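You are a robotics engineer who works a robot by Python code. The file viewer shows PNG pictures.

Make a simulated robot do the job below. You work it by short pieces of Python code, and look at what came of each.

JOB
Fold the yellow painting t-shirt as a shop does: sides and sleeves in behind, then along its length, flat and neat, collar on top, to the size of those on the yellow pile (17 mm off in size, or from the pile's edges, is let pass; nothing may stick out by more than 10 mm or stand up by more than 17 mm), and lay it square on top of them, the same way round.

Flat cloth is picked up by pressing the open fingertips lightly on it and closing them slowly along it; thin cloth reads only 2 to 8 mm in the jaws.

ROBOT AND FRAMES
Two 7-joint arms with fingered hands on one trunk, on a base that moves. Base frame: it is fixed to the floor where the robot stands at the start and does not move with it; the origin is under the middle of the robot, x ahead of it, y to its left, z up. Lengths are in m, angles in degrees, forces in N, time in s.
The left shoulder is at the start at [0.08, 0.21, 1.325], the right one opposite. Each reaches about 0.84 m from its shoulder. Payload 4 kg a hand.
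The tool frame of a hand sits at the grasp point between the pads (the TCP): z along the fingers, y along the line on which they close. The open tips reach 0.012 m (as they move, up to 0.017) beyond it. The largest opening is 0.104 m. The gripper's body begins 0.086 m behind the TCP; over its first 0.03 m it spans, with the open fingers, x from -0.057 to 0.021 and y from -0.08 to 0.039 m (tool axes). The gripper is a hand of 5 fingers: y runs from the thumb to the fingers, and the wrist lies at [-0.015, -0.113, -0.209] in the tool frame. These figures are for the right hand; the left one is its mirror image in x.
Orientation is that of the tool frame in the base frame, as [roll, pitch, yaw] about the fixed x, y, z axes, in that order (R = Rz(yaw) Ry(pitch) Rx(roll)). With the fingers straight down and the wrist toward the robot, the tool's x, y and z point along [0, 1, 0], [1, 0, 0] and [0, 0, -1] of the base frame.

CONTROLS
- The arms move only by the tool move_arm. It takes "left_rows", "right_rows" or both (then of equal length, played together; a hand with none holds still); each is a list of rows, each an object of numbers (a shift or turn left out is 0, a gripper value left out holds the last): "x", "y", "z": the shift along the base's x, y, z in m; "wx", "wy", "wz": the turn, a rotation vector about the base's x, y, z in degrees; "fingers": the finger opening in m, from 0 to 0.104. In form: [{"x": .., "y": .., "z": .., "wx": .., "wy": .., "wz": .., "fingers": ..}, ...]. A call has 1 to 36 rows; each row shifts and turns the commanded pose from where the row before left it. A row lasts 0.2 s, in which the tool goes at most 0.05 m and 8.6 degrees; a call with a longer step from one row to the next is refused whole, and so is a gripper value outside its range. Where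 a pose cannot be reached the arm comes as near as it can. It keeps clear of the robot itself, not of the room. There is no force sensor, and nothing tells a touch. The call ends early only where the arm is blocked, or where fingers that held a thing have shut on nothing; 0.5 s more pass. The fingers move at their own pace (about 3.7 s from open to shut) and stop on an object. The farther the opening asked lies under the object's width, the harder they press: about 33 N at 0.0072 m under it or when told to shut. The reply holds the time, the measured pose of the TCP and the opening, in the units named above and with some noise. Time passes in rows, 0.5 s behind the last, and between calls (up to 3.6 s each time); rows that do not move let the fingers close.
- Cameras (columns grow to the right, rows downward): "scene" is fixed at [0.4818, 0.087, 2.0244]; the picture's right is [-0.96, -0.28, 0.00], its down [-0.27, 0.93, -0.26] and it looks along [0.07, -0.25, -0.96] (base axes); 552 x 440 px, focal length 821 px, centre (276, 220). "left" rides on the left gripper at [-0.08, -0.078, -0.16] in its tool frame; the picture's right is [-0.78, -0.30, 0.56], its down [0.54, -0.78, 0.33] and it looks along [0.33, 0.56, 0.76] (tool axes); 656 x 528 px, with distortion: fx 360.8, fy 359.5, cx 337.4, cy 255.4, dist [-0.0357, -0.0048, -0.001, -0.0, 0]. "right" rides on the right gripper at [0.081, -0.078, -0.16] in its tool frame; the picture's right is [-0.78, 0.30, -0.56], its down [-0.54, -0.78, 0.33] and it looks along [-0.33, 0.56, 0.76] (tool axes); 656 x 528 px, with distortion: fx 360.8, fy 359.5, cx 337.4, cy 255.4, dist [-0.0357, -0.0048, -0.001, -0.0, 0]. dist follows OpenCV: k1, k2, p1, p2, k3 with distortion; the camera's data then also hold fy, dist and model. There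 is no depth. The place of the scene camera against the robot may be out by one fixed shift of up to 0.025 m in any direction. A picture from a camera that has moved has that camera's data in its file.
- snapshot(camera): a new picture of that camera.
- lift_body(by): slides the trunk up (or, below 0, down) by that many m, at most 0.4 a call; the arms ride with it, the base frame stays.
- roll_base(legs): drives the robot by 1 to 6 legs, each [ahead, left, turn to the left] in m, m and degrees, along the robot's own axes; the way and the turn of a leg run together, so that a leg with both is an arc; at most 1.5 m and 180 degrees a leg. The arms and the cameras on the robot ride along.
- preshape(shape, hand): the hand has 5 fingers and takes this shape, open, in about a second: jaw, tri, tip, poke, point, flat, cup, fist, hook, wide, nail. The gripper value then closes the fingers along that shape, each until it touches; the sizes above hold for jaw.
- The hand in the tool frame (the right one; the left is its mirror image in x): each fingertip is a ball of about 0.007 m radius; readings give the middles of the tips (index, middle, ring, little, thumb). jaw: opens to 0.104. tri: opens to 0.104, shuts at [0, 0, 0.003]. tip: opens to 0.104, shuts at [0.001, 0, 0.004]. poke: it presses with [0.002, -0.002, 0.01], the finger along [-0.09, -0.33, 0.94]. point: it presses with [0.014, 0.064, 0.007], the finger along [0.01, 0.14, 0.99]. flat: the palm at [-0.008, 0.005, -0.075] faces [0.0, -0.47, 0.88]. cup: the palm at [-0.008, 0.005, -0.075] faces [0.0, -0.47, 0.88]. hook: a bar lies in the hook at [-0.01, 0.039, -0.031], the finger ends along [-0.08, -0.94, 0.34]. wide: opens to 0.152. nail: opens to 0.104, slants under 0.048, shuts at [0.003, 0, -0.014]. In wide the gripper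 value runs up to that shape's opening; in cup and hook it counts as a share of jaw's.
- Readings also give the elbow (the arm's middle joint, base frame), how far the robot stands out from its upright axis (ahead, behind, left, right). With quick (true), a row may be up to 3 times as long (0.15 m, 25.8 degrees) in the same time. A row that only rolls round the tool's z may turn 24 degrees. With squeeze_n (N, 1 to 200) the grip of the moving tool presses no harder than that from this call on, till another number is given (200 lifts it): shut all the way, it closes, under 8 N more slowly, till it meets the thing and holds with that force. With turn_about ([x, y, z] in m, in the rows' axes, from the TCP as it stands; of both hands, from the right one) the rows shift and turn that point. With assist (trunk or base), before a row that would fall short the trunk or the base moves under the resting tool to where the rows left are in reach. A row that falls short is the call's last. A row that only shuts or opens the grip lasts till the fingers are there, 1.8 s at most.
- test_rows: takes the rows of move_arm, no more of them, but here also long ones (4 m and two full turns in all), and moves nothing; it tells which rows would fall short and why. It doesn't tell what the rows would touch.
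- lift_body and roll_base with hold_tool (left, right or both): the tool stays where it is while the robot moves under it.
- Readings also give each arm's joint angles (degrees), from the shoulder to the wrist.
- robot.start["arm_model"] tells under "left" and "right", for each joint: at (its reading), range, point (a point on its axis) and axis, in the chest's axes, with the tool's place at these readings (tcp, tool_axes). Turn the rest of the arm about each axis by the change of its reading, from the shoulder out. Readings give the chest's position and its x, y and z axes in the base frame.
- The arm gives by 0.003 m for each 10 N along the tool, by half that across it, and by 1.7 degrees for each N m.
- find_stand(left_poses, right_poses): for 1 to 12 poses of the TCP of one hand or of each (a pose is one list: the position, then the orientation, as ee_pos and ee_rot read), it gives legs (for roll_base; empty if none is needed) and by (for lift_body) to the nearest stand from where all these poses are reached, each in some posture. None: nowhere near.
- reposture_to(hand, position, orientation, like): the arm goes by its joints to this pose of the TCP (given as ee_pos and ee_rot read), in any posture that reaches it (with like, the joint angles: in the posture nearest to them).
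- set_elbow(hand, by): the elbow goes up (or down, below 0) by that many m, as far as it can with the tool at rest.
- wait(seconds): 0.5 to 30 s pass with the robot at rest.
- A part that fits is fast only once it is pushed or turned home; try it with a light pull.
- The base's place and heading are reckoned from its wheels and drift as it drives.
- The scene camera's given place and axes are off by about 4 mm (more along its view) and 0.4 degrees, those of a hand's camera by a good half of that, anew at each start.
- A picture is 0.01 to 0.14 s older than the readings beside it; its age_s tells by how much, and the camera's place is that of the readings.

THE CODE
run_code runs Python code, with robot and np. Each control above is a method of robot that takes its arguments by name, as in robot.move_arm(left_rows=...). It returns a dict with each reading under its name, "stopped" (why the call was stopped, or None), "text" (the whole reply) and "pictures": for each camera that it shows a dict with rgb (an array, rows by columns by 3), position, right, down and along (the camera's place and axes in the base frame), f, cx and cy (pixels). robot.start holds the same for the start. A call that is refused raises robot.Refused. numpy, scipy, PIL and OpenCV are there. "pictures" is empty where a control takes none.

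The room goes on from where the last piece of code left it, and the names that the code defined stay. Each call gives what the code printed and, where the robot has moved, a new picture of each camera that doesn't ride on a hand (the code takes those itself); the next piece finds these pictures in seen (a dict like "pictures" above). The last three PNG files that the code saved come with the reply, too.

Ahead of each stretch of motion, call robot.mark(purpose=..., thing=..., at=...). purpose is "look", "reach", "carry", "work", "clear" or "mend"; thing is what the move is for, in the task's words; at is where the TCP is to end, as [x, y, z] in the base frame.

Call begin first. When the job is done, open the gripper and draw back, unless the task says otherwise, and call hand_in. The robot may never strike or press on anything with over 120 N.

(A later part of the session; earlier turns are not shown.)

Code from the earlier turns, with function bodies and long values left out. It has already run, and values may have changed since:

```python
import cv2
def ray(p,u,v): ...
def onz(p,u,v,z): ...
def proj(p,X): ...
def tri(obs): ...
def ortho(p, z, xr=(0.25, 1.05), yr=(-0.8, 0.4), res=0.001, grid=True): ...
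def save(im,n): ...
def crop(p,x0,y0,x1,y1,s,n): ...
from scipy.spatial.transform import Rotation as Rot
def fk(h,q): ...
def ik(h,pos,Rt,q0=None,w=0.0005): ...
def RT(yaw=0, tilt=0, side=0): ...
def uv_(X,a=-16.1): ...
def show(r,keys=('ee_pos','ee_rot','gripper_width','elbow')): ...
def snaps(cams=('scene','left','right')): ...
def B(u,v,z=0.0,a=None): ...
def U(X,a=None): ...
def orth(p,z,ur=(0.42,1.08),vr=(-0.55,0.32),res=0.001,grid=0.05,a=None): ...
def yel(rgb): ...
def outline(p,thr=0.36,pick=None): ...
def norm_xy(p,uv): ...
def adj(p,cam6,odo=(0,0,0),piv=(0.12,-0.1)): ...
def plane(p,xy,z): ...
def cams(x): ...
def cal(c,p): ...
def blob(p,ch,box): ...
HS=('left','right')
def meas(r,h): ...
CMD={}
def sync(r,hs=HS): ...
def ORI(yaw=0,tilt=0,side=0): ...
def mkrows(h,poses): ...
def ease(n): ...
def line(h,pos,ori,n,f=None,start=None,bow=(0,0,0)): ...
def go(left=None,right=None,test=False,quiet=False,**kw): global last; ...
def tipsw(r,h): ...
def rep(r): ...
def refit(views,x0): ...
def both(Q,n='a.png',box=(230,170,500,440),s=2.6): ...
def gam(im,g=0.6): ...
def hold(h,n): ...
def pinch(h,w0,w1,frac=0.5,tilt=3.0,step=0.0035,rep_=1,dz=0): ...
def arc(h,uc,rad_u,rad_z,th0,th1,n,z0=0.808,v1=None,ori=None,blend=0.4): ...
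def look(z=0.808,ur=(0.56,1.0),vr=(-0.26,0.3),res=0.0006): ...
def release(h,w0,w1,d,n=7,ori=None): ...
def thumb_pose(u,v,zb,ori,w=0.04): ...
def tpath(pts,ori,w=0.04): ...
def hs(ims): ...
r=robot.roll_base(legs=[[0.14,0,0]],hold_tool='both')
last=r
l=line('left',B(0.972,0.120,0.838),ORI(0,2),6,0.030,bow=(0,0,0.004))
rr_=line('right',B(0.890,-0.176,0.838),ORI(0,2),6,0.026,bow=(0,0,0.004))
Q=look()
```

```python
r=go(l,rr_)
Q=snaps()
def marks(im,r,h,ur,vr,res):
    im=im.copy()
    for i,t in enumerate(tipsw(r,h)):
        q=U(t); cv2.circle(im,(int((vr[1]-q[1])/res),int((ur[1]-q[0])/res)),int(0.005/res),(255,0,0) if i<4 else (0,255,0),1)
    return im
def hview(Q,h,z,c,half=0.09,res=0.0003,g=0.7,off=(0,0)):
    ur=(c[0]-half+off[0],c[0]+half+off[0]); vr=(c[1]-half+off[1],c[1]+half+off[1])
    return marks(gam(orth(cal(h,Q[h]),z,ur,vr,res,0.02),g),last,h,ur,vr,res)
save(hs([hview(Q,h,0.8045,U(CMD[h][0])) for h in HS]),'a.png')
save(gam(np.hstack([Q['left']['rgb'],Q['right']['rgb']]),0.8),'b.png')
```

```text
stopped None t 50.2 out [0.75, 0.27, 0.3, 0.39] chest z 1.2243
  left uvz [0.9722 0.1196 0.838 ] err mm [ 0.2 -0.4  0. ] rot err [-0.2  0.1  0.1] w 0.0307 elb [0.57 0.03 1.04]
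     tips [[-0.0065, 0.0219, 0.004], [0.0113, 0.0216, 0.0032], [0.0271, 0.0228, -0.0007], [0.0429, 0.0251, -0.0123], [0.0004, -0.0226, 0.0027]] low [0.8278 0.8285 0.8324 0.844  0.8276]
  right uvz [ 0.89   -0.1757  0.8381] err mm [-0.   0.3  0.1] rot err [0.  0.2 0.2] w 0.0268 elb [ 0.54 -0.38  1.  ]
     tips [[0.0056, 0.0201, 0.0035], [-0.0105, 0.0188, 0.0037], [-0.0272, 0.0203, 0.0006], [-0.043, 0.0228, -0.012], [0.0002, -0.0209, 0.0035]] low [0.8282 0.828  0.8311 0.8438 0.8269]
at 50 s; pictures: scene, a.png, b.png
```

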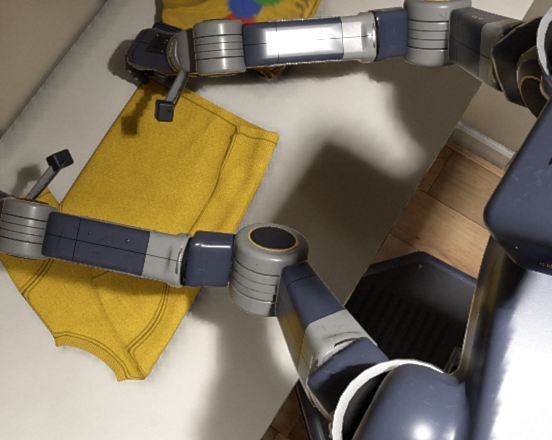

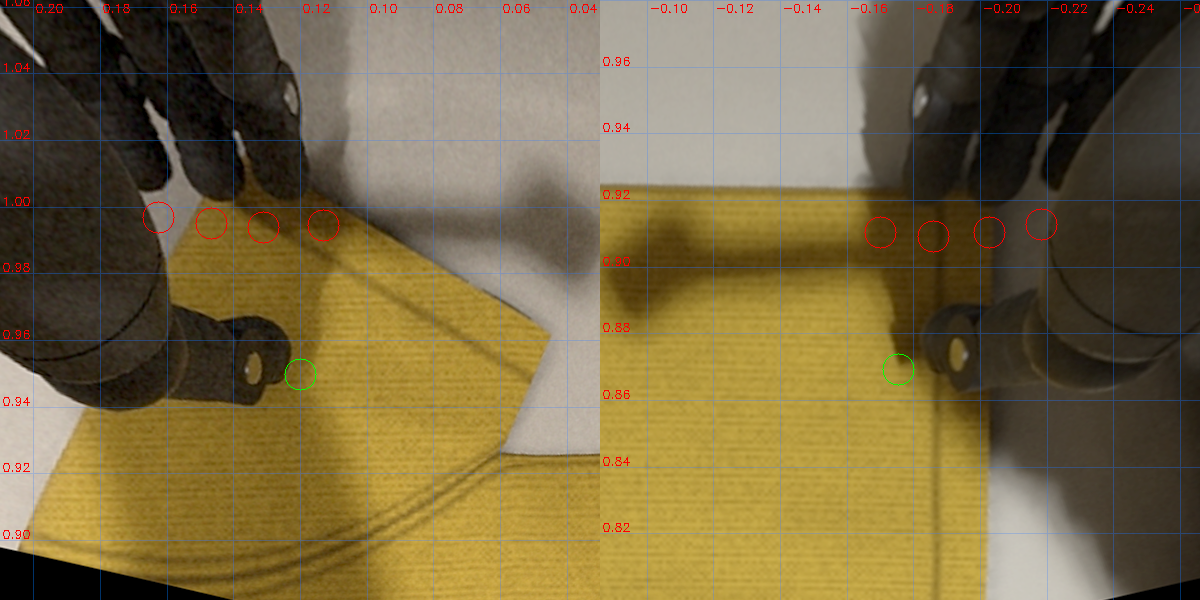

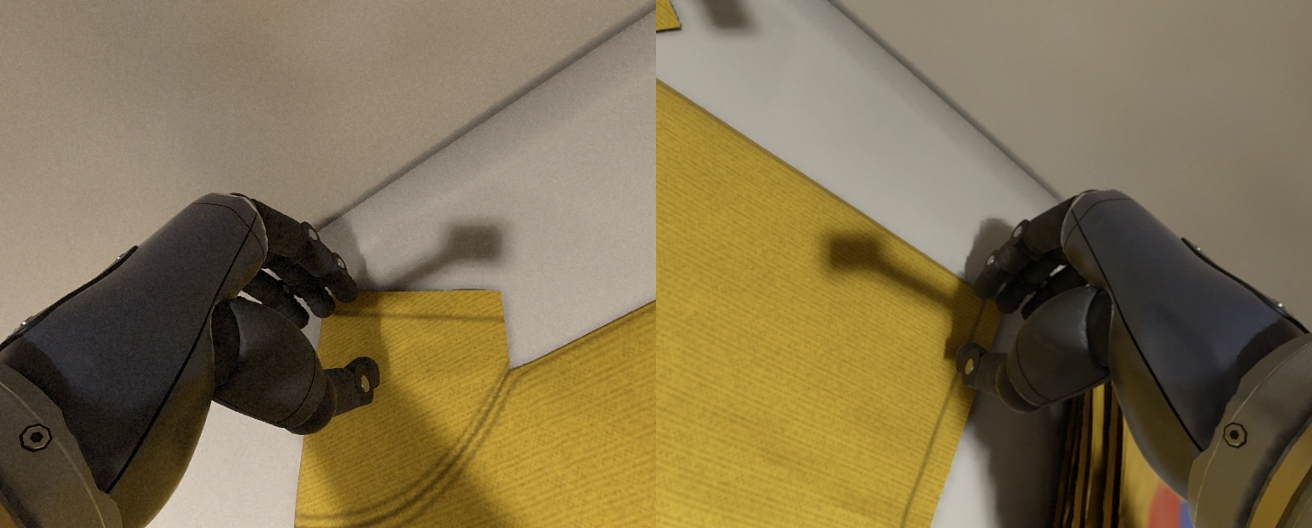

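```python
l=line('left',B(0.978,0.124,0.8116),None,4); rr_=line('right',B(0.898,-0.176,0.8116),None,4)
r=go(l,rr_)
Q=snaps(('left','right')); both(Q)
```

```text
stopped None t 51.6 out [0.76, 0.27, 0.29, 0.38] chest z 1.2256
  left uvz [0.978  0.1231 0.8141] err mm [ 0.  -0.9  2.5] rot err [-0.1 -0.1  0.1] w 0.0309 elb [0.57 0.04 1.03]
     tips [[-0.0065, 0.0219, 0.004], [0.0113, 0.0216, 0.0032], [0.0271, 0.0228, -0.0007], [0.0429, 0.0251, -0.0123], [0.0004, -0.0226, 0.0027]] low [0.8039 0.8047 0.8086 0.8202 0.8036]
  right uvz [ 0.8976 -0.1761  0.8137] err mm [-0.4 -0.1  2.1] rot err [0.1 0.1 0.2] w 0.0273 elb [ 0.54 -0.38  1.  ]
     tips [[0.0056, 0.0201, 0.0035], [-0.0105, 0.0188, 0.0037], [-0.0272, 0.0203, 0.0006], [-0.043, 0.0228, -0.012], [-0.0002, -0.0215, 0.0025]] low [0.8039 0.8036 0.8067 0.8194 0.8035]
at 52 s; pictures: scene, a.png
```

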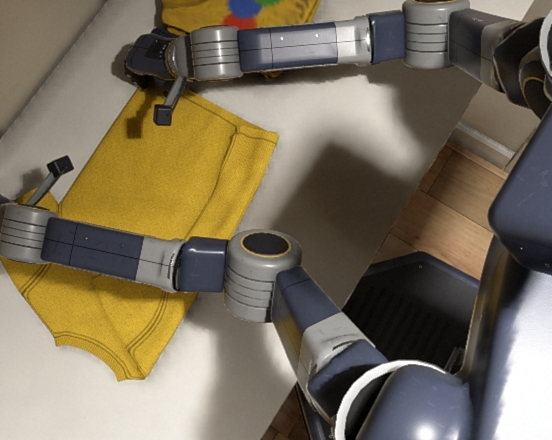

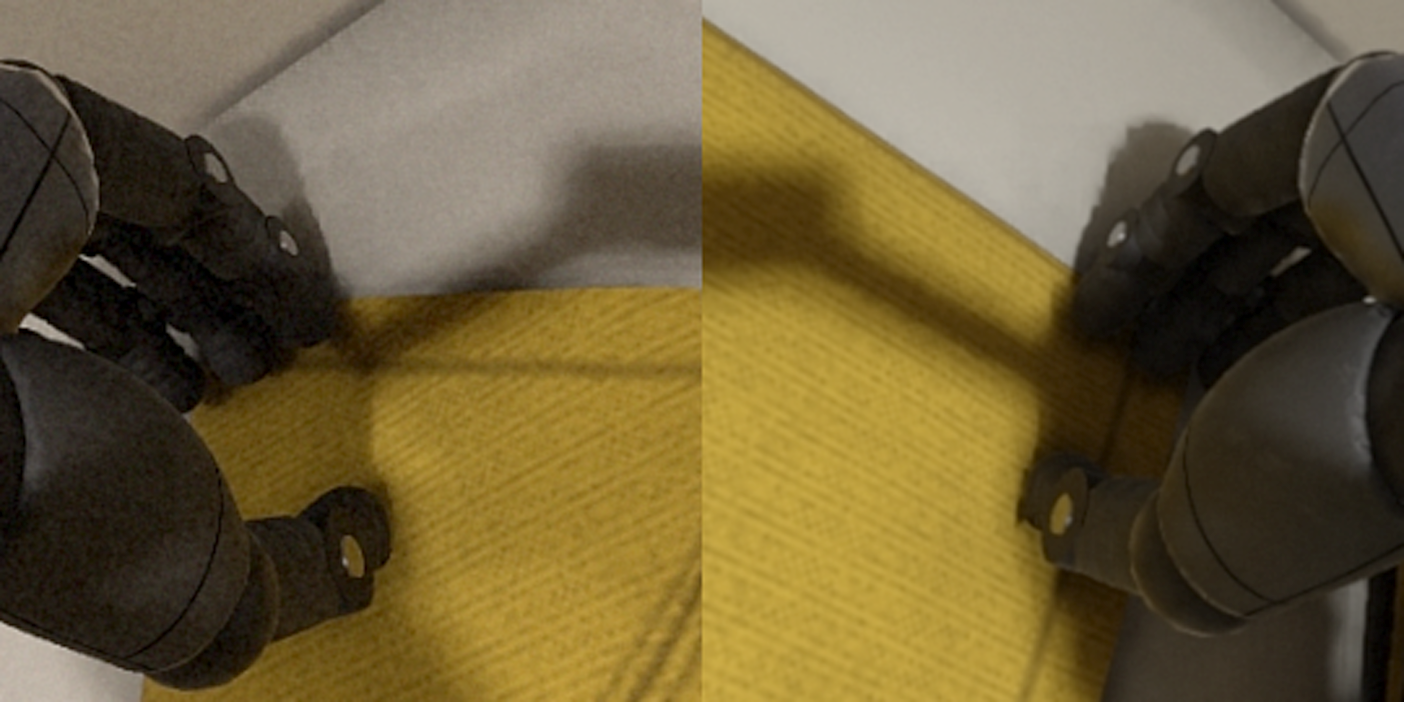

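```python
def pad(a,b,extra=0):
    n=max(len(a),len(b))+extra; return a+[a[-1]]*(n-len(a)), b+[b[-1]]*(n-len(b))
robot.mark(purpose='work',thing='far side and sleeve of the t-shirt',at=B(0.735,0.124,0.83).tolist())
l,rr_=pad(pinch('left',0.030,0.003,frac=-0.5,tilt=2.5,rep_=2,dz=-0.0005),pinch('right',0.026,0.003,frac=-0.5,tilt=2.5,rep_=2,dz=-0.0005),2)
r=go(l,rr_,squeeze_n=7)
Q=snaps(('left','right')); both(Q)
```

```text
stopped None t 55.1 out [0.73, 0.27, 0.3, 0.39] chest z 1.2254
  left uvz [0.9652 0.1235 0.8128] err mm [ 0.7 -0.5  1.7] rot err [ 0.1 -0.   0.2] w 0.0086 elb [0.55 0.03 1.02]
     tips [[-0.0065, 0.0077, 0.0031], [0.0112, 0.0096, 0.0032], [0.0271, 0.0057, 0.0007], [0.0429, 0.0076, -0.012], [-0.0002, -0.0058, 0.0014]] low [0.8033 0.8034 0.8056 0.8184 0.8039]
  right uvz [ 0.8872 -0.1762  0.8124] err mm [ 0.7 -0.2  1.3] rot err [ 0.1 -0.  -0.1] w 0.0062 elb [ 0.52 -0.38  0.99]
     tips [[0.0059, 0.0087, 0.0044], [-0.0114, 0.0078, 0.0028], [-0.0274, 0.0048, -0.0005], [-0.0425, 0.0057, -0.0124], [0.0008, -0.0056, 0.0014]] low [0.8017 0.8032 0.8062 0.8181 0.8036]
at 55 s; pictures: scene, a.png
```

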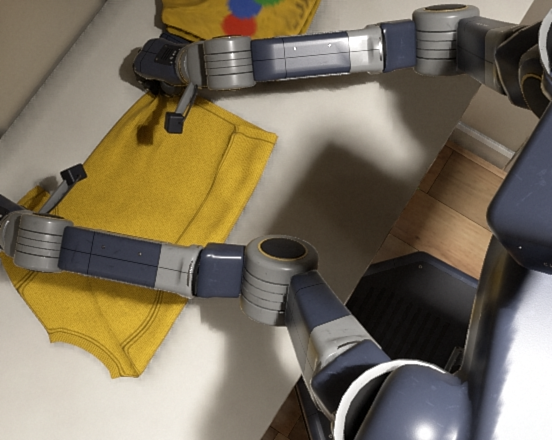

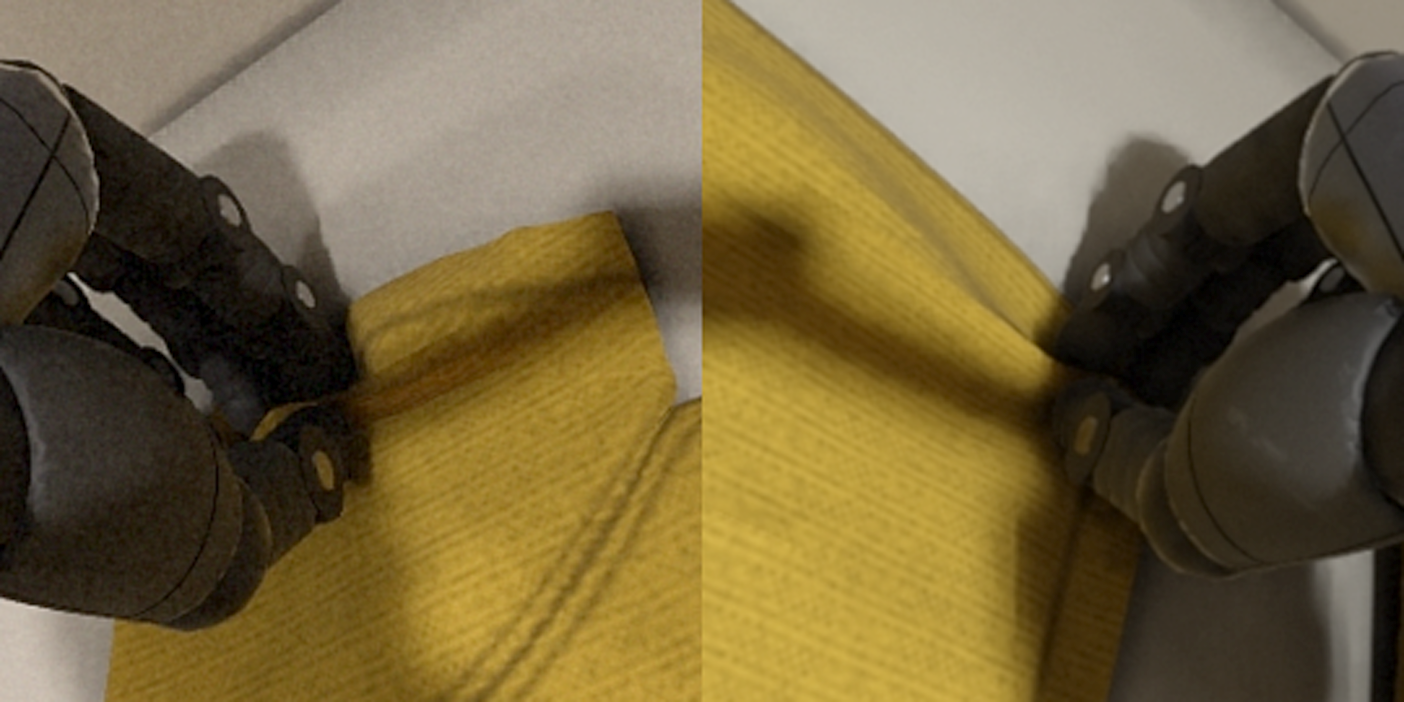

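```python
l=arc('left',0.848,-0.112,0.108,3,90,10); rr_=arc('right',0.848,-0.038,0.040,6,90,10)
r=go(l,rr_)
Q=look()
```

```text
stopped None t 57.5 out [0.61, 0.27, 0.3, 0.39] chest z 1.2244
  left uvz [0.8478 0.1231 0.9167] err mm [-0.2 -0.9  0.7] rot err [ 0.1 -0.   0.2] w 0.0055 elb [ 0.48 -0.    0.99]
     tips [[-0.0051, 0.009, 0.0048], [0.0116, 0.008, 0.0038], [0.027, 0.0041, 0.0001], [0.043, 0.0051, -0.0121], [-0.0002, -0.0058, 0.0014]] low [0.9056 0.9066 0.91   0.9222 0.9078]
  right uvz [ 0.848  -0.1768  0.8483] err mm [ 0.  -0.8  0.3] rot err [ 0.1 -0.  -0.1] w 0.006 elb [ 0.5  -0.39  0.98]
     tips [[0.0059, 0.0087, 0.0044], [-0.0114, 0.0078, 0.0028], [-0.0273, 0.0048, 0.0002], [-0.0425, 0.0057, -0.0124], [0.0008, -0.0056, 0.0014]] low [0.8376 0.8391 0.8414 0.854  0.8395]
at 58 s; pictures: scene, a.png, c.png
```

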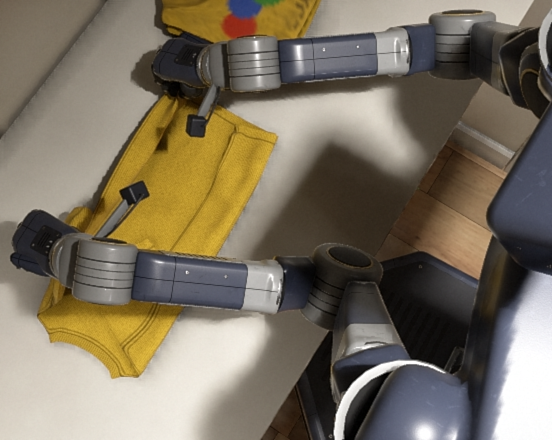

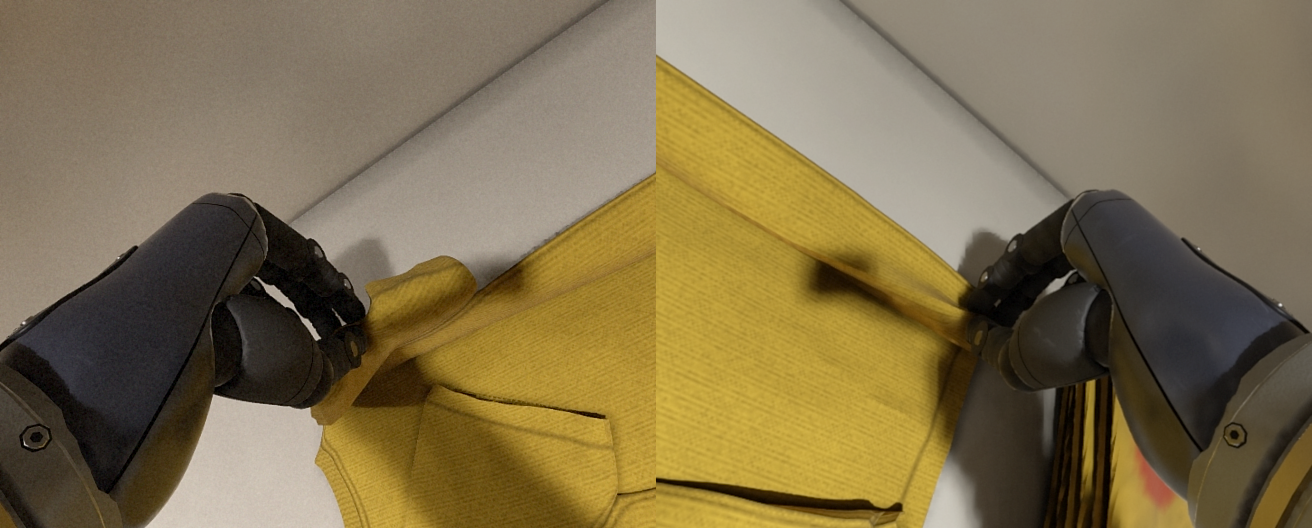

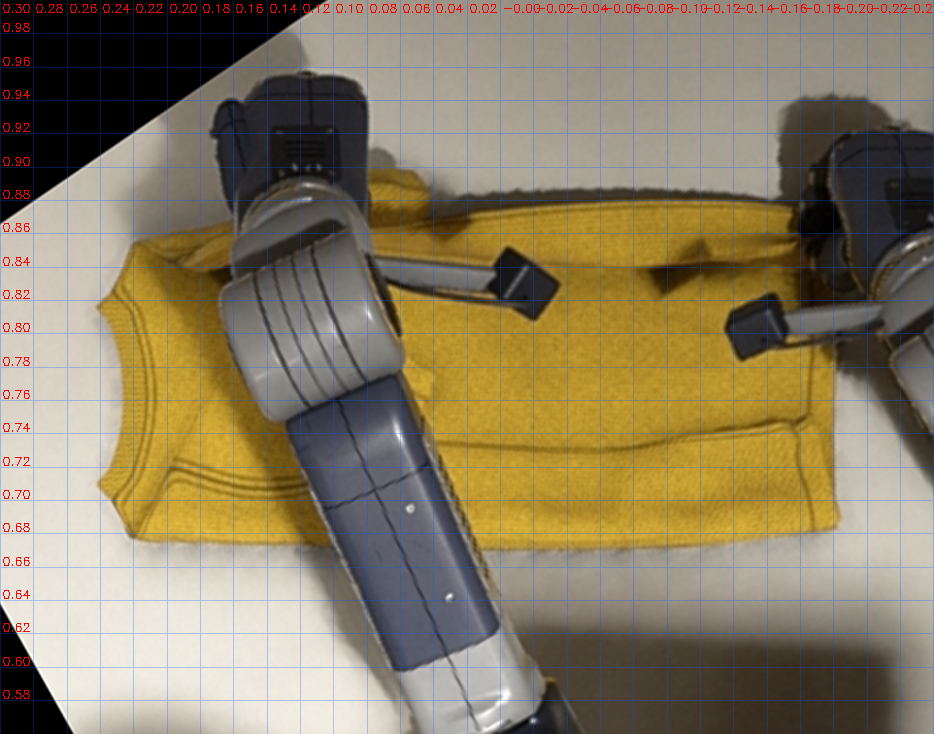

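```python
l=arc('left',0.856,-0.120,0.108,94,148,8,ori=ORI(0,22),v1=0.126); rr_=arc('right',0.854,-0.046,0.044,97,135,8,ori=ORI(0,24),v1=-0.178)
go(l,rr_,test=True)
r=go(l,rr_)
Q=look()
```

```text
every row is in reach
left fingertips at the last pose, as now bent (base frame): [[0.772, -0.058, 0.865], [0.774, -0.042, 0.866], [0.773, -0.026, 0.867], [0.773, -0.009, 0.879], [0.758, -0.05, 0.863]]
right fingertips at the last pose, as now bent (base frame): [[0.77, -0.359, 0.84], [0.764, -0.375, 0.84], [0.756, -0.389, 0.841], [0.749, -0.404, 0.853], [0.754, -0.36, 0.836]]
stopped None t 59.9 out [0.58, 0.27, 0.39, 0.34] chest z 1.2248
  left uvz [0.7546 0.1262 0.8655] err mm [0.4 0.2 0.3] rot err [-0.3  0.2  0.1] w 0.0055 elb [0.3  0.25 0.95]
     tips [[-0.0055, 0.0092, 0.0042], [0.0116, 0.008, 0.0038], [0.027, 0.0041, 0.0001], [0.043, 0.0051, -0.0121], [-0.0002, -0.0058, 0.0014]] low [0.8581 0.8579 0.8598 0.8714 0.855 ]
  right uvz [ 0.8217 -0.1777  0.8402] err mm [0.3 0.3 1.1] rot err [-0.1  0.  -0. ] w 0.006 elb [ 0.38 -0.35  0.93]
     tips [[0.0059, 0.0087, 0.0044], [-0.0114, 0.0078, 0.0028], [-0.0273, 0.0048, 0.0002], [-0.0425, 0.0057, -0.0124], [0.0008, -0.0056, 0.0014]] low [0.8327 0.8338 0.835  0.8469 0.8296]
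at 60 s; pictures: scene, a.png, c.png
```

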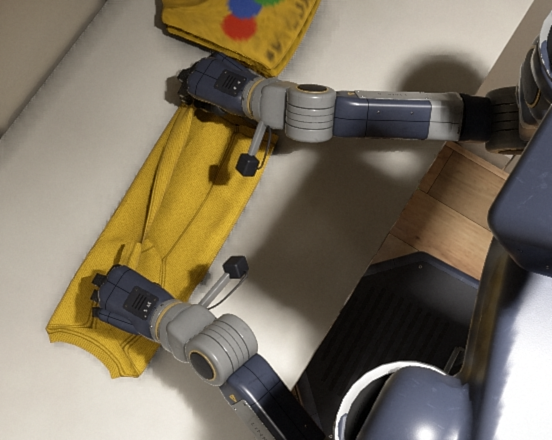

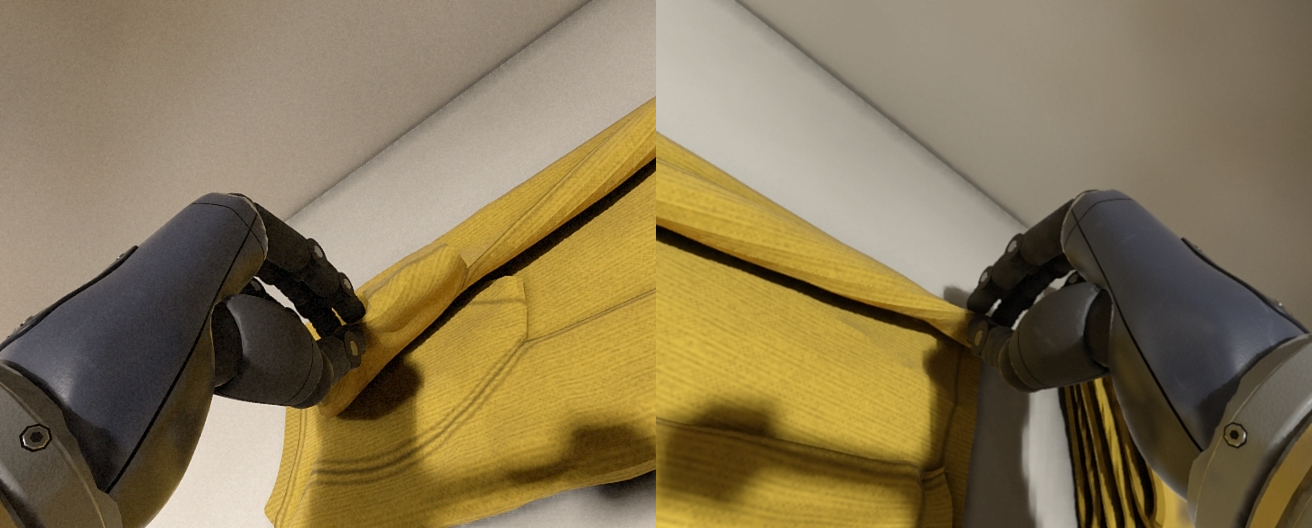

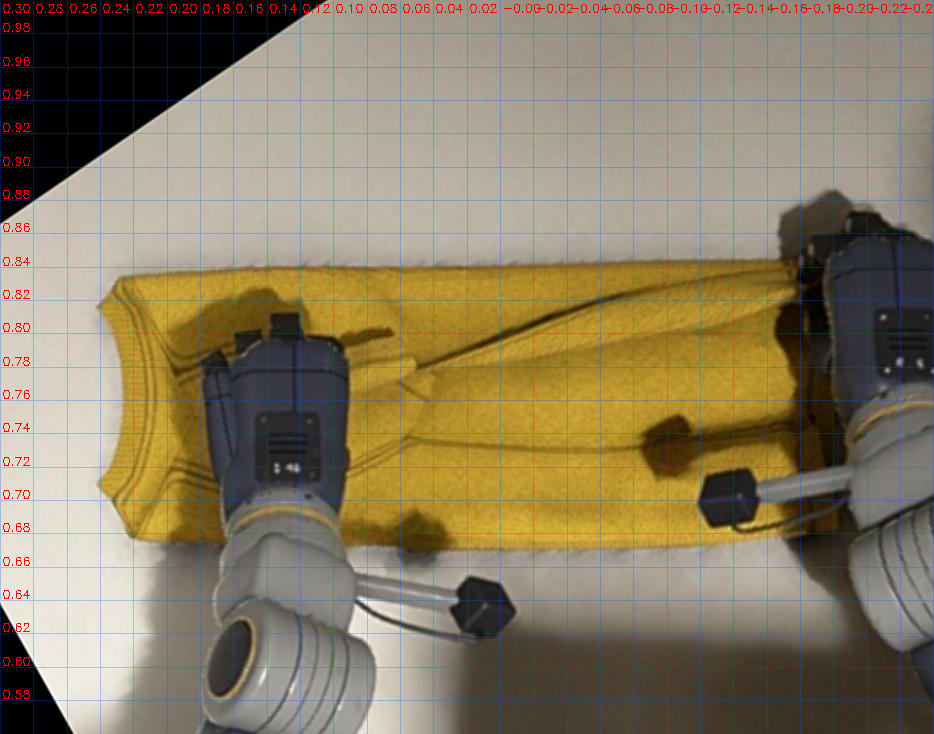

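```python
robot.mark(purpose='mend',thing='far fold line of the t-shirt',at=B(0.84,0.126,0.885).tolist())
l=line('left',B(0.842,0.127,0.886),ORI(0,24),7,bow=(0,0,0.006)); rr_=line('right',B(0.850,-0.181,0.840),ORI(0,28),7,bow=(0,0,0.002))
r=go(l,rr_)
Q=look()
```

```text
stopped None t 61.9 out [0.6, 0.27, 0.3, 0.36] chest z 1.2244
  left uvz [0.8423 0.1264 0.8867] err mm [ 0.3 -0.6  0.7] rot err [-0.2  0.1 -0.2] w 0.0055 elb [0.38 0.06 0.94]
     tips [[-0.0055, 0.0092, 0.0042], [0.0116, 0.008, 0.0038], [0.027, 0.0041, 0.0001], [0.043, 0.0051, -0.0121], [-0.0002, -0.0058, 0.0014]] low [0.8796 0.8794 0.8812 0.8927 0.8761]
  right uvz [ 0.8503 -0.1811  0.8407] err mm [ 0.3 -0.1  0.7] rot err [-0.2  0.1 -0. ] w 0.006 elb [ 0.4  -0.35  0.94]
     tips [[0.0059, 0.0087, 0.0044], [-0.0114, 0.0078, 0.0028], [-0.0273, 0.0048, 0.0002], [-0.0425, 0.0057, -0.0124], [0.0008, -0.0056, 0.0014]] low [0.8339 0.8349 0.8359 0.8475 0.8298]
at 62 s; pictures: scene, a.png, c.png
```

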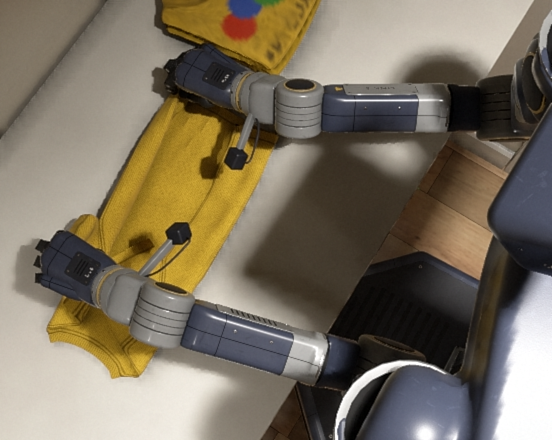

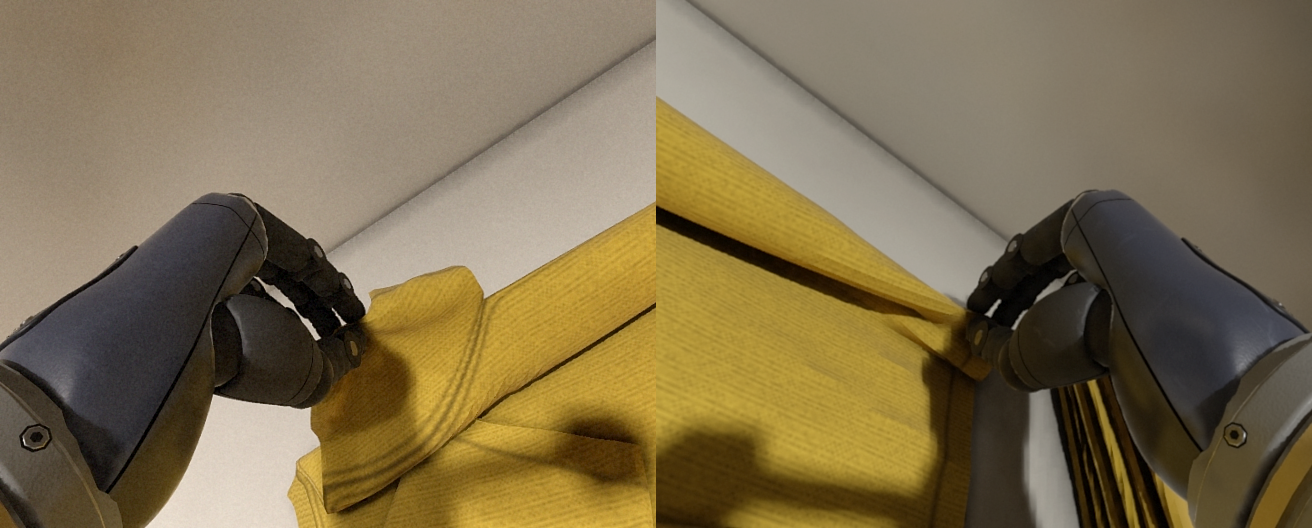

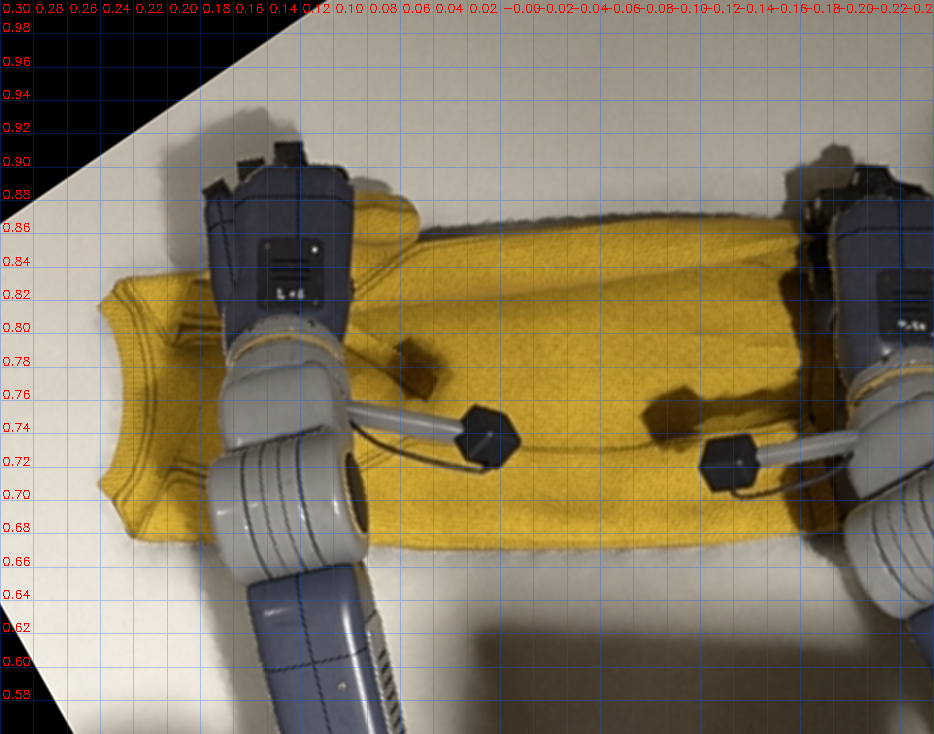

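```python
l=line('left',B(0.915,0.126,0.884),ORI(0,10),7,bow=(0,0,0.016)); rr_=line('right',B(0.882,-0.179,0.831),ORI(0,10),7,bow=(0,0,0.006))
r=go(l,rr_)
Q=look()
```

```text
stopped None t 63.8 out [0.68, 0.27, 0.3, 0.39] chest z 1.2249
  left uvz [0.9158 0.1253 0.8846] err mm [ 0.8 -0.7  0.6] rot err [-0.  -0.1 -0.2] w 0.0057 elb [0.51 0.01 1.  ]
     tips [[-0.0059, 0.0088, 0.0032], [0.0116, 0.008, 0.0038], [0.027, 0.0041, 0.0001], [0.043, 0.0051, -0.0121], [-0.0002, -0.0058, 0.0014]] low [0.876  0.8753 0.8782 0.8904 0.8752]
  right uvz [ 0.8814 -0.179   0.8323] err mm [-0.6 -0.   1.3] rot err [ 0.1 -0.   0. ] w 0.0039 elb [ 0.5  -0.39  0.98]
     tips [[0.0059, 0.0087, 0.0044], [-0.0104, 0.0071, 0.003], [-0.0273, 0.0048, 0.0002], [-0.0432, 0.0053, -0.012], [0.0005, -0.0052, 0.0013]] low [0.8225 0.8236 0.8259 0.838  0.8231]
at 64 s; pictures: scene, a.png, c.png
```

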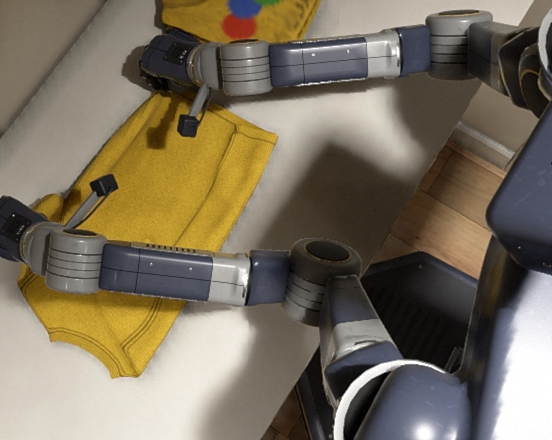

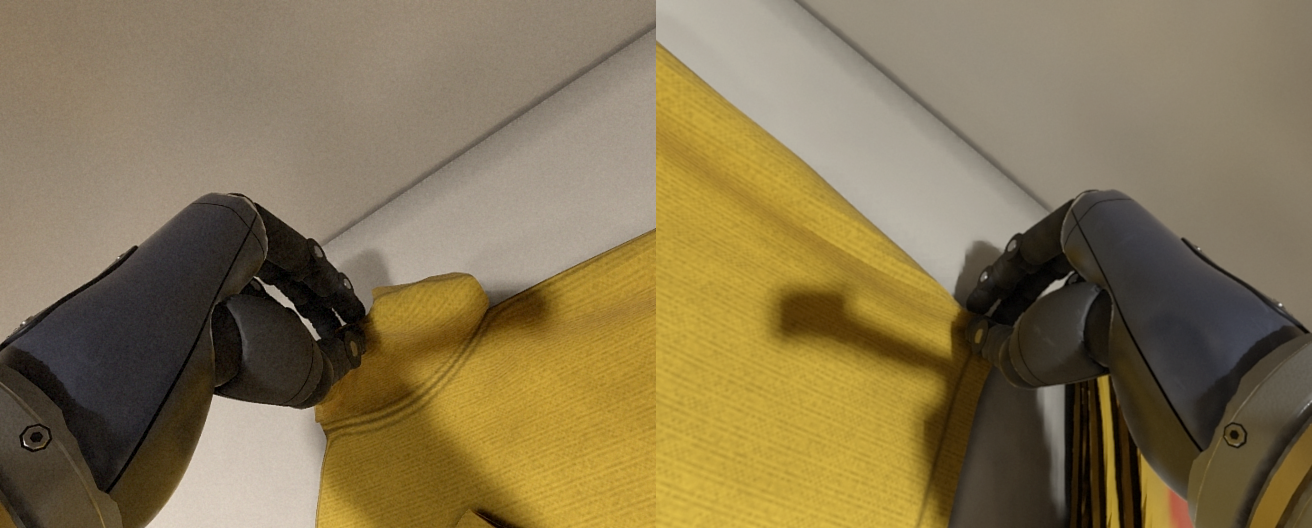

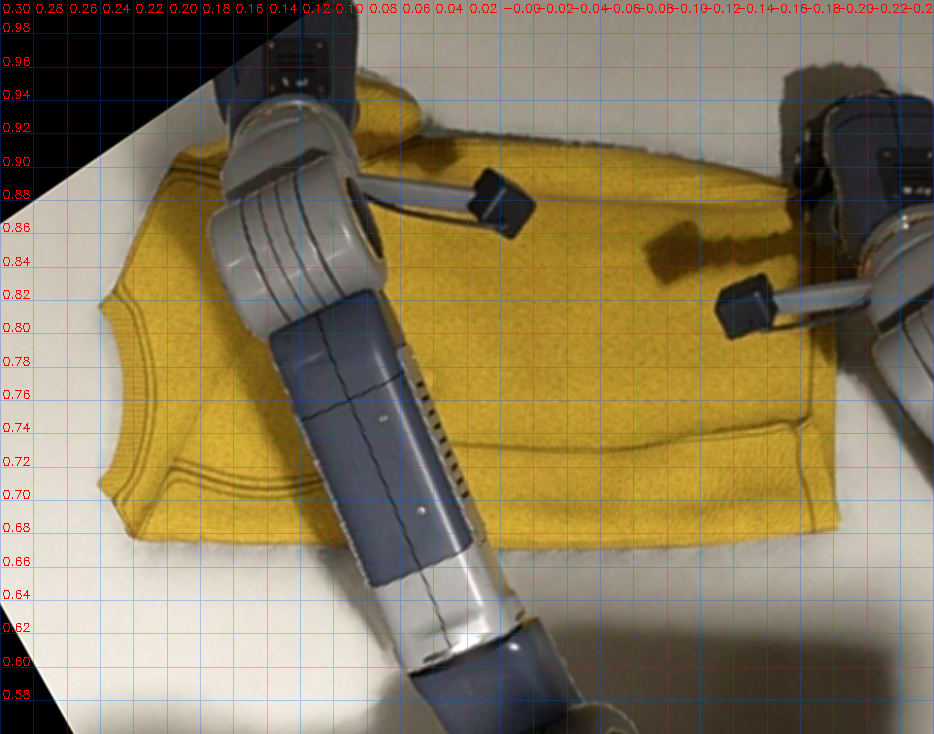

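```python
from scipy.interpolate import CubicSpline
def spline(h,wps,n,f=None):
    # wps: list of (uvz, ori); smooth path from the commanded pose
    p,R_=CMD[h]; Ps=np.array([p]+[B(*w[0]) for w in wps]); Rs=[R_]+[w[1] for w in wps]
    s=np.arange(len(Ps))/(len(Ps)-1); cs=CubicSpline(s,Ps,bc_type='natural')
    from scipy.spatial.transform import Slerp
    sl=Slerp(s,Rot.concatenate(Rs))
    return [(cs(t),sl(min(t,1.0)),f) for t in ease(n)]
robot.mark(purpose='work',thing='far side and sleeve of the t-shirt',at=B(0.772,0.126,0.832).tolist())
l=spline('left',[((0.866,0.126,0.908),ORI(0,18)),((0.812,0.126,0.892),ORI(0,26)),((0.778,0.126,0.852),ORI(0,32))],12)
rr_=spline('right',[((0.866,-0.180,0.845),ORI(0,18)),((0.848,-0.181,0.846),ORI(0,26)),((0.836,-0.181,0.838),ORI(0,32))],12)
go(l,rr_,test=True)
r=go(l,rr_)
Q=look()
```

```text
every row is in reach
left fingertips at the last pose, as now bent (base frame): [[0.795, -0.064, 0.854], [0.797, -0.048, 0.854], [0.796, -0.031, 0.854], [0.794, -0.014, 0.865], [0.782, -0.056, 0.848]]
right fingertips at the last pose, as now bent (base frame): [[0.783, -0.365, 0.84], [0.777, -0.381, 0.84], [0.768, -0.395, 0.84], [0.76, -0.41, 0.851], [0.769, -0.367, 0.834]]
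stopped None t 66.9 out [0.58, 0.27, 0.38, 0.31] chest z 1.2244
  left uvz [0.7782 0.126  0.8527] err mm [0.2 0.  0.7] rot err [-0.3  0.2 -0. ] w 0.0057 elb [0.29 0.25 0.95]
     tips [[-0.0059, 0.0088, 0.0032], [0.0116, 0.008, 0.0038], [0.027, 0.0041, 0.0001], [0.043, 0.0051, -0.0121], [-0.0002, -0.0058, 0.0014]] low [0.8477 0.8466 0.8476 0.8584 0.8414]
  right uvz [ 0.8357 -0.1809  0.8388] err mm [-0.3  0.1  0.8] rot err [-0.2  0.   0.1] w 0.0008 elb [ 0.35 -0.32  0.93]
     tips [[0.0056, 0.0089, 0.0038], [-0.0117, 0.009, 0.004], [-0.0276, 0.0089, 0.0002], [-0.0418, 0.0113, -0.0121], [0.0, -0.009, 0.0024]] low [0.8333 0.8332 0.8364 0.8482 0.825 ]
at 67 s; pictures: scene, a.png, c.png
```

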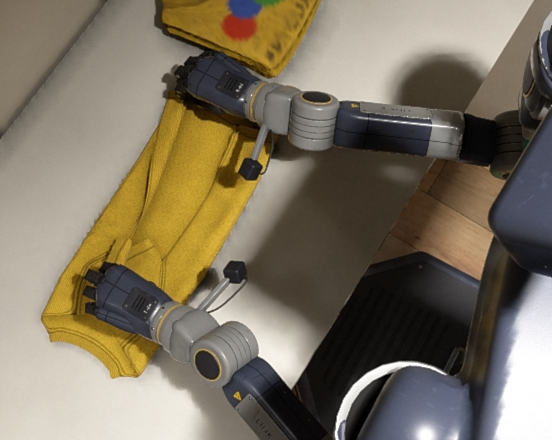

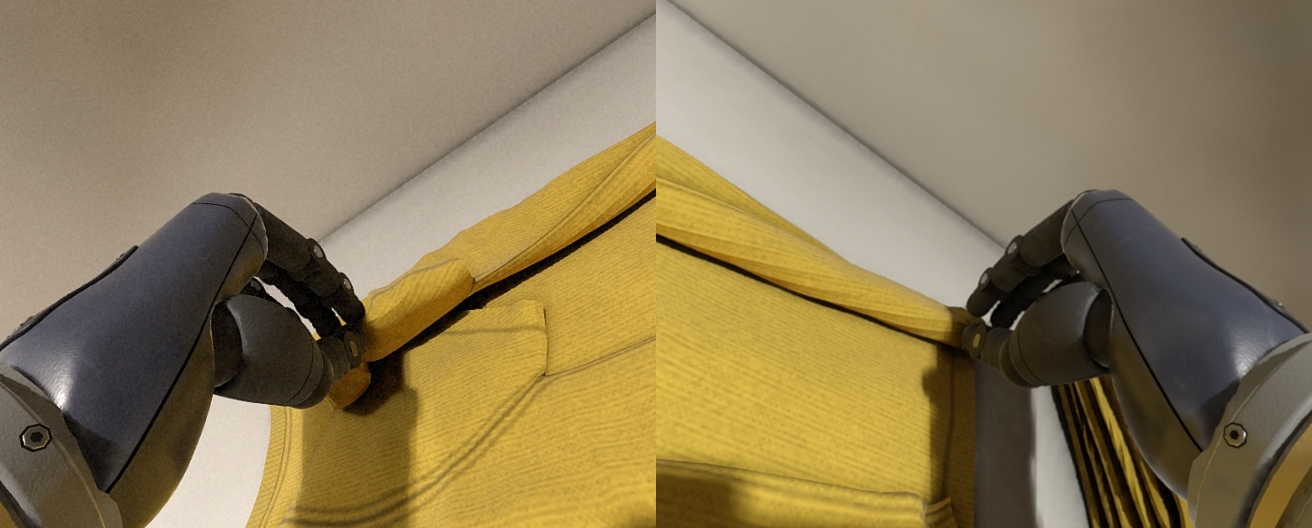

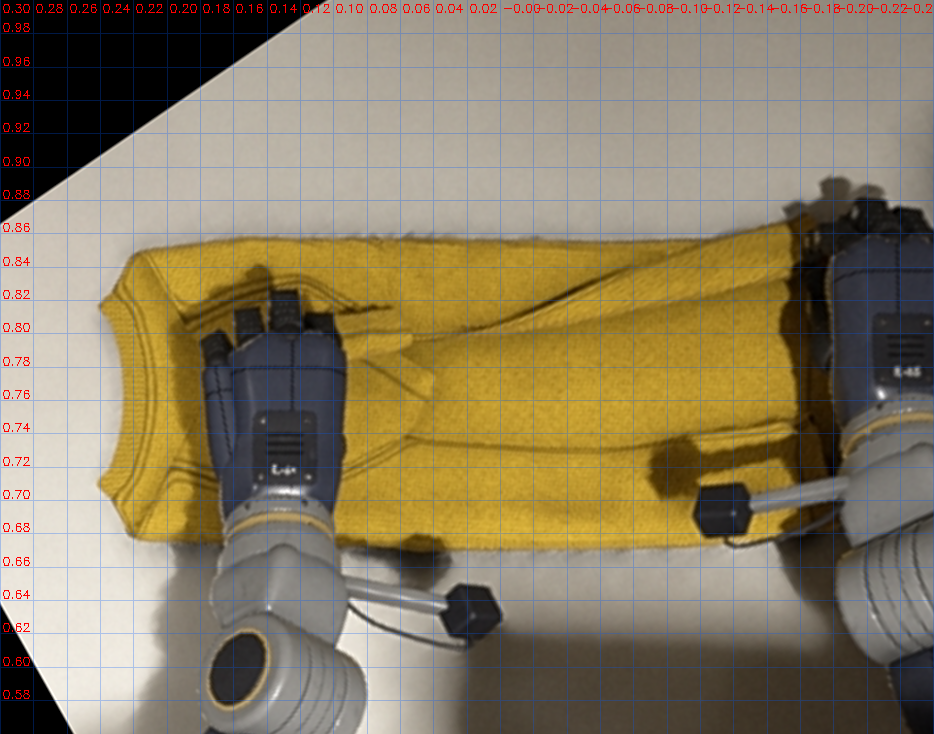

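```python
def fing_pose(h,u,v,zb,ori,w=0.04):
    # pose that puts the point between index and middle tips at (u,v), their underside at zb
    sx=1 if h=='right' else -1
    return B(u,v,zb+0.007)-ori.apply([-0.0025*sx,(w/2+0.007),0.004])
o2=ORI(0,-15)
l=line('left',B(0.765,0.126,0.831),ORI(0,32),8); rr_=line('right',fing_pose('right',0.897,-0.165,0.826,o2),o2,8,0.04,bow=(0,0,0.018))
go(l,rr_,test=True)
r=go(l,rr_)
Q=look()
```

```text
every row is in reach
left fingertips at the last pose, as now bent (base frame): [[0.782, -0.061, 0.833], [0.784, -0.045, 0.833], [0.783, -0.028, 0.833], [0.782, -0.011, 0.844], [0.769, -0.053, 0.827]]
right fingertips at the last pose, as now bent (base frame): [[0.819, -0.355, 0.838], [0.816, -0.371, 0.838], [0.813, -0.387, 0.842], [0.815, -0.403, 0.853], [0.802, -0.357, 0.844]]
stopped None t 69.1 out [0.66, 0.27, 0.38, 0.36] chest z 1.2246
  left uvz [0.7659 0.1261 0.8317] err mm [0.9 0.1 0.7] rot err [-0.2  0.3 -0. ] w 0.0057 elb [0.27 0.24 0.96]
     tips [[-0.0059, 0.0088, 0.0032], [0.0116, 0.008, 0.0038], [0.027, 0.0041, 0.0001], [0.043, 0.0051, -0.0121], [-0.0002, -0.0058, 0.0014]] low [0.8266 0.8256 0.8266 0.8374 0.8205]
  right uvz [ 0.8717 -0.1619  0.8448] err mm [-0.2  0.6  0.9] rot err [-0.2  0.3 -0. ] w 0.0395 elb [ 0.58 -0.36  1.03]
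     tips [[0.0056, 0.027, 0.0036], [-0.0111, 0.0276, 0.0041], [-0.028, 0.0282, -0.0002], [-0.0433, 0.0296, -0.0122], [-0.0003, -0.0273, 0.0032]] low [0.8272 0.8267 0.8307 0.842  0.8419]
at 69 s; pictures: scene, a.png, c.png
```

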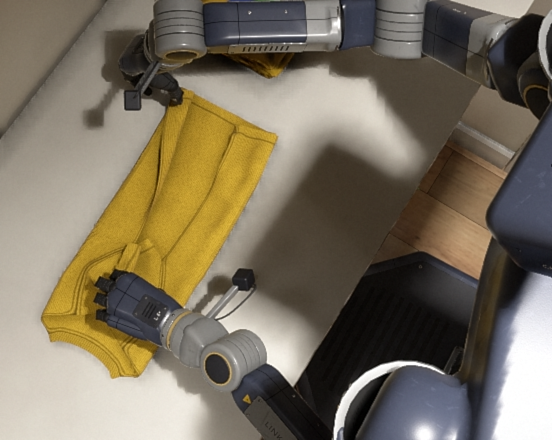

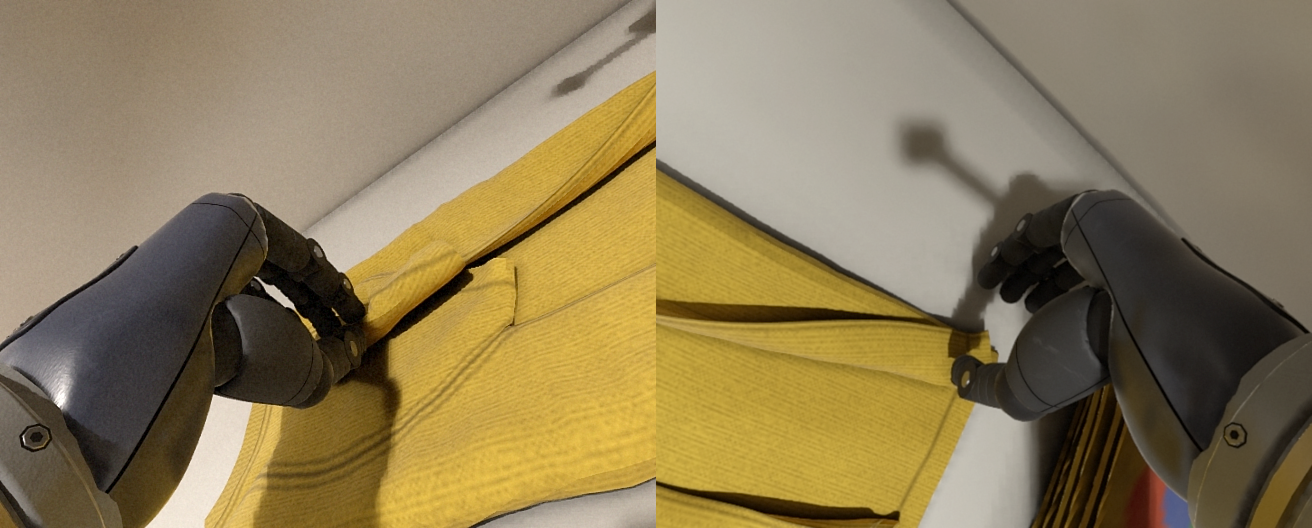

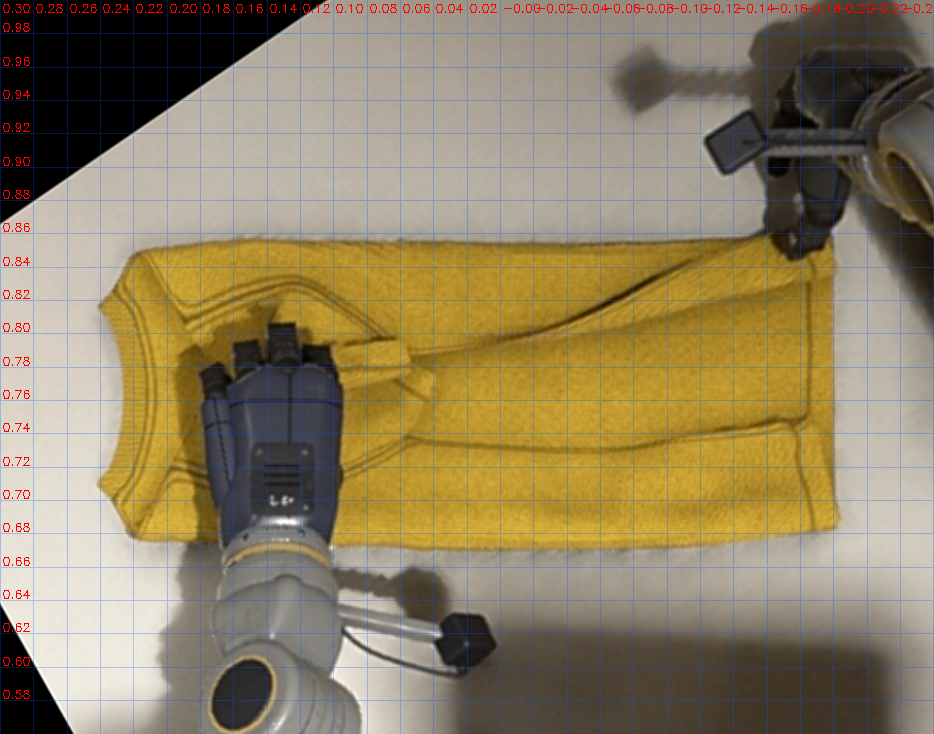

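```python
save(gam(cv2.resize(Q['right']['rgb'][240:420,60:380],None,fx=4,fy=4,interpolation=cv2.INTER_CUBIC),0.7),'a.png')
save(hs([gam(orth(cal('right',Q['right']),0.815,(0.76,0.92),(-0.23,0.0),0.0003,0.02),0.7),gam(orth(cal('scene',Q['scene']),0.815,(0.76,0.92),(-0.23,0.0),0.0003,0.02),0.7)]),'b.png')
save(gam(cv2.resize(Q['left']['rgb'][200:400,280:540],None,fx=4,fy=4,interpolation=cv2.INTER_CUBIC),0.7),'c.png')
```

```text
at 69 s; pictures: a.png, b.png, c.png
```

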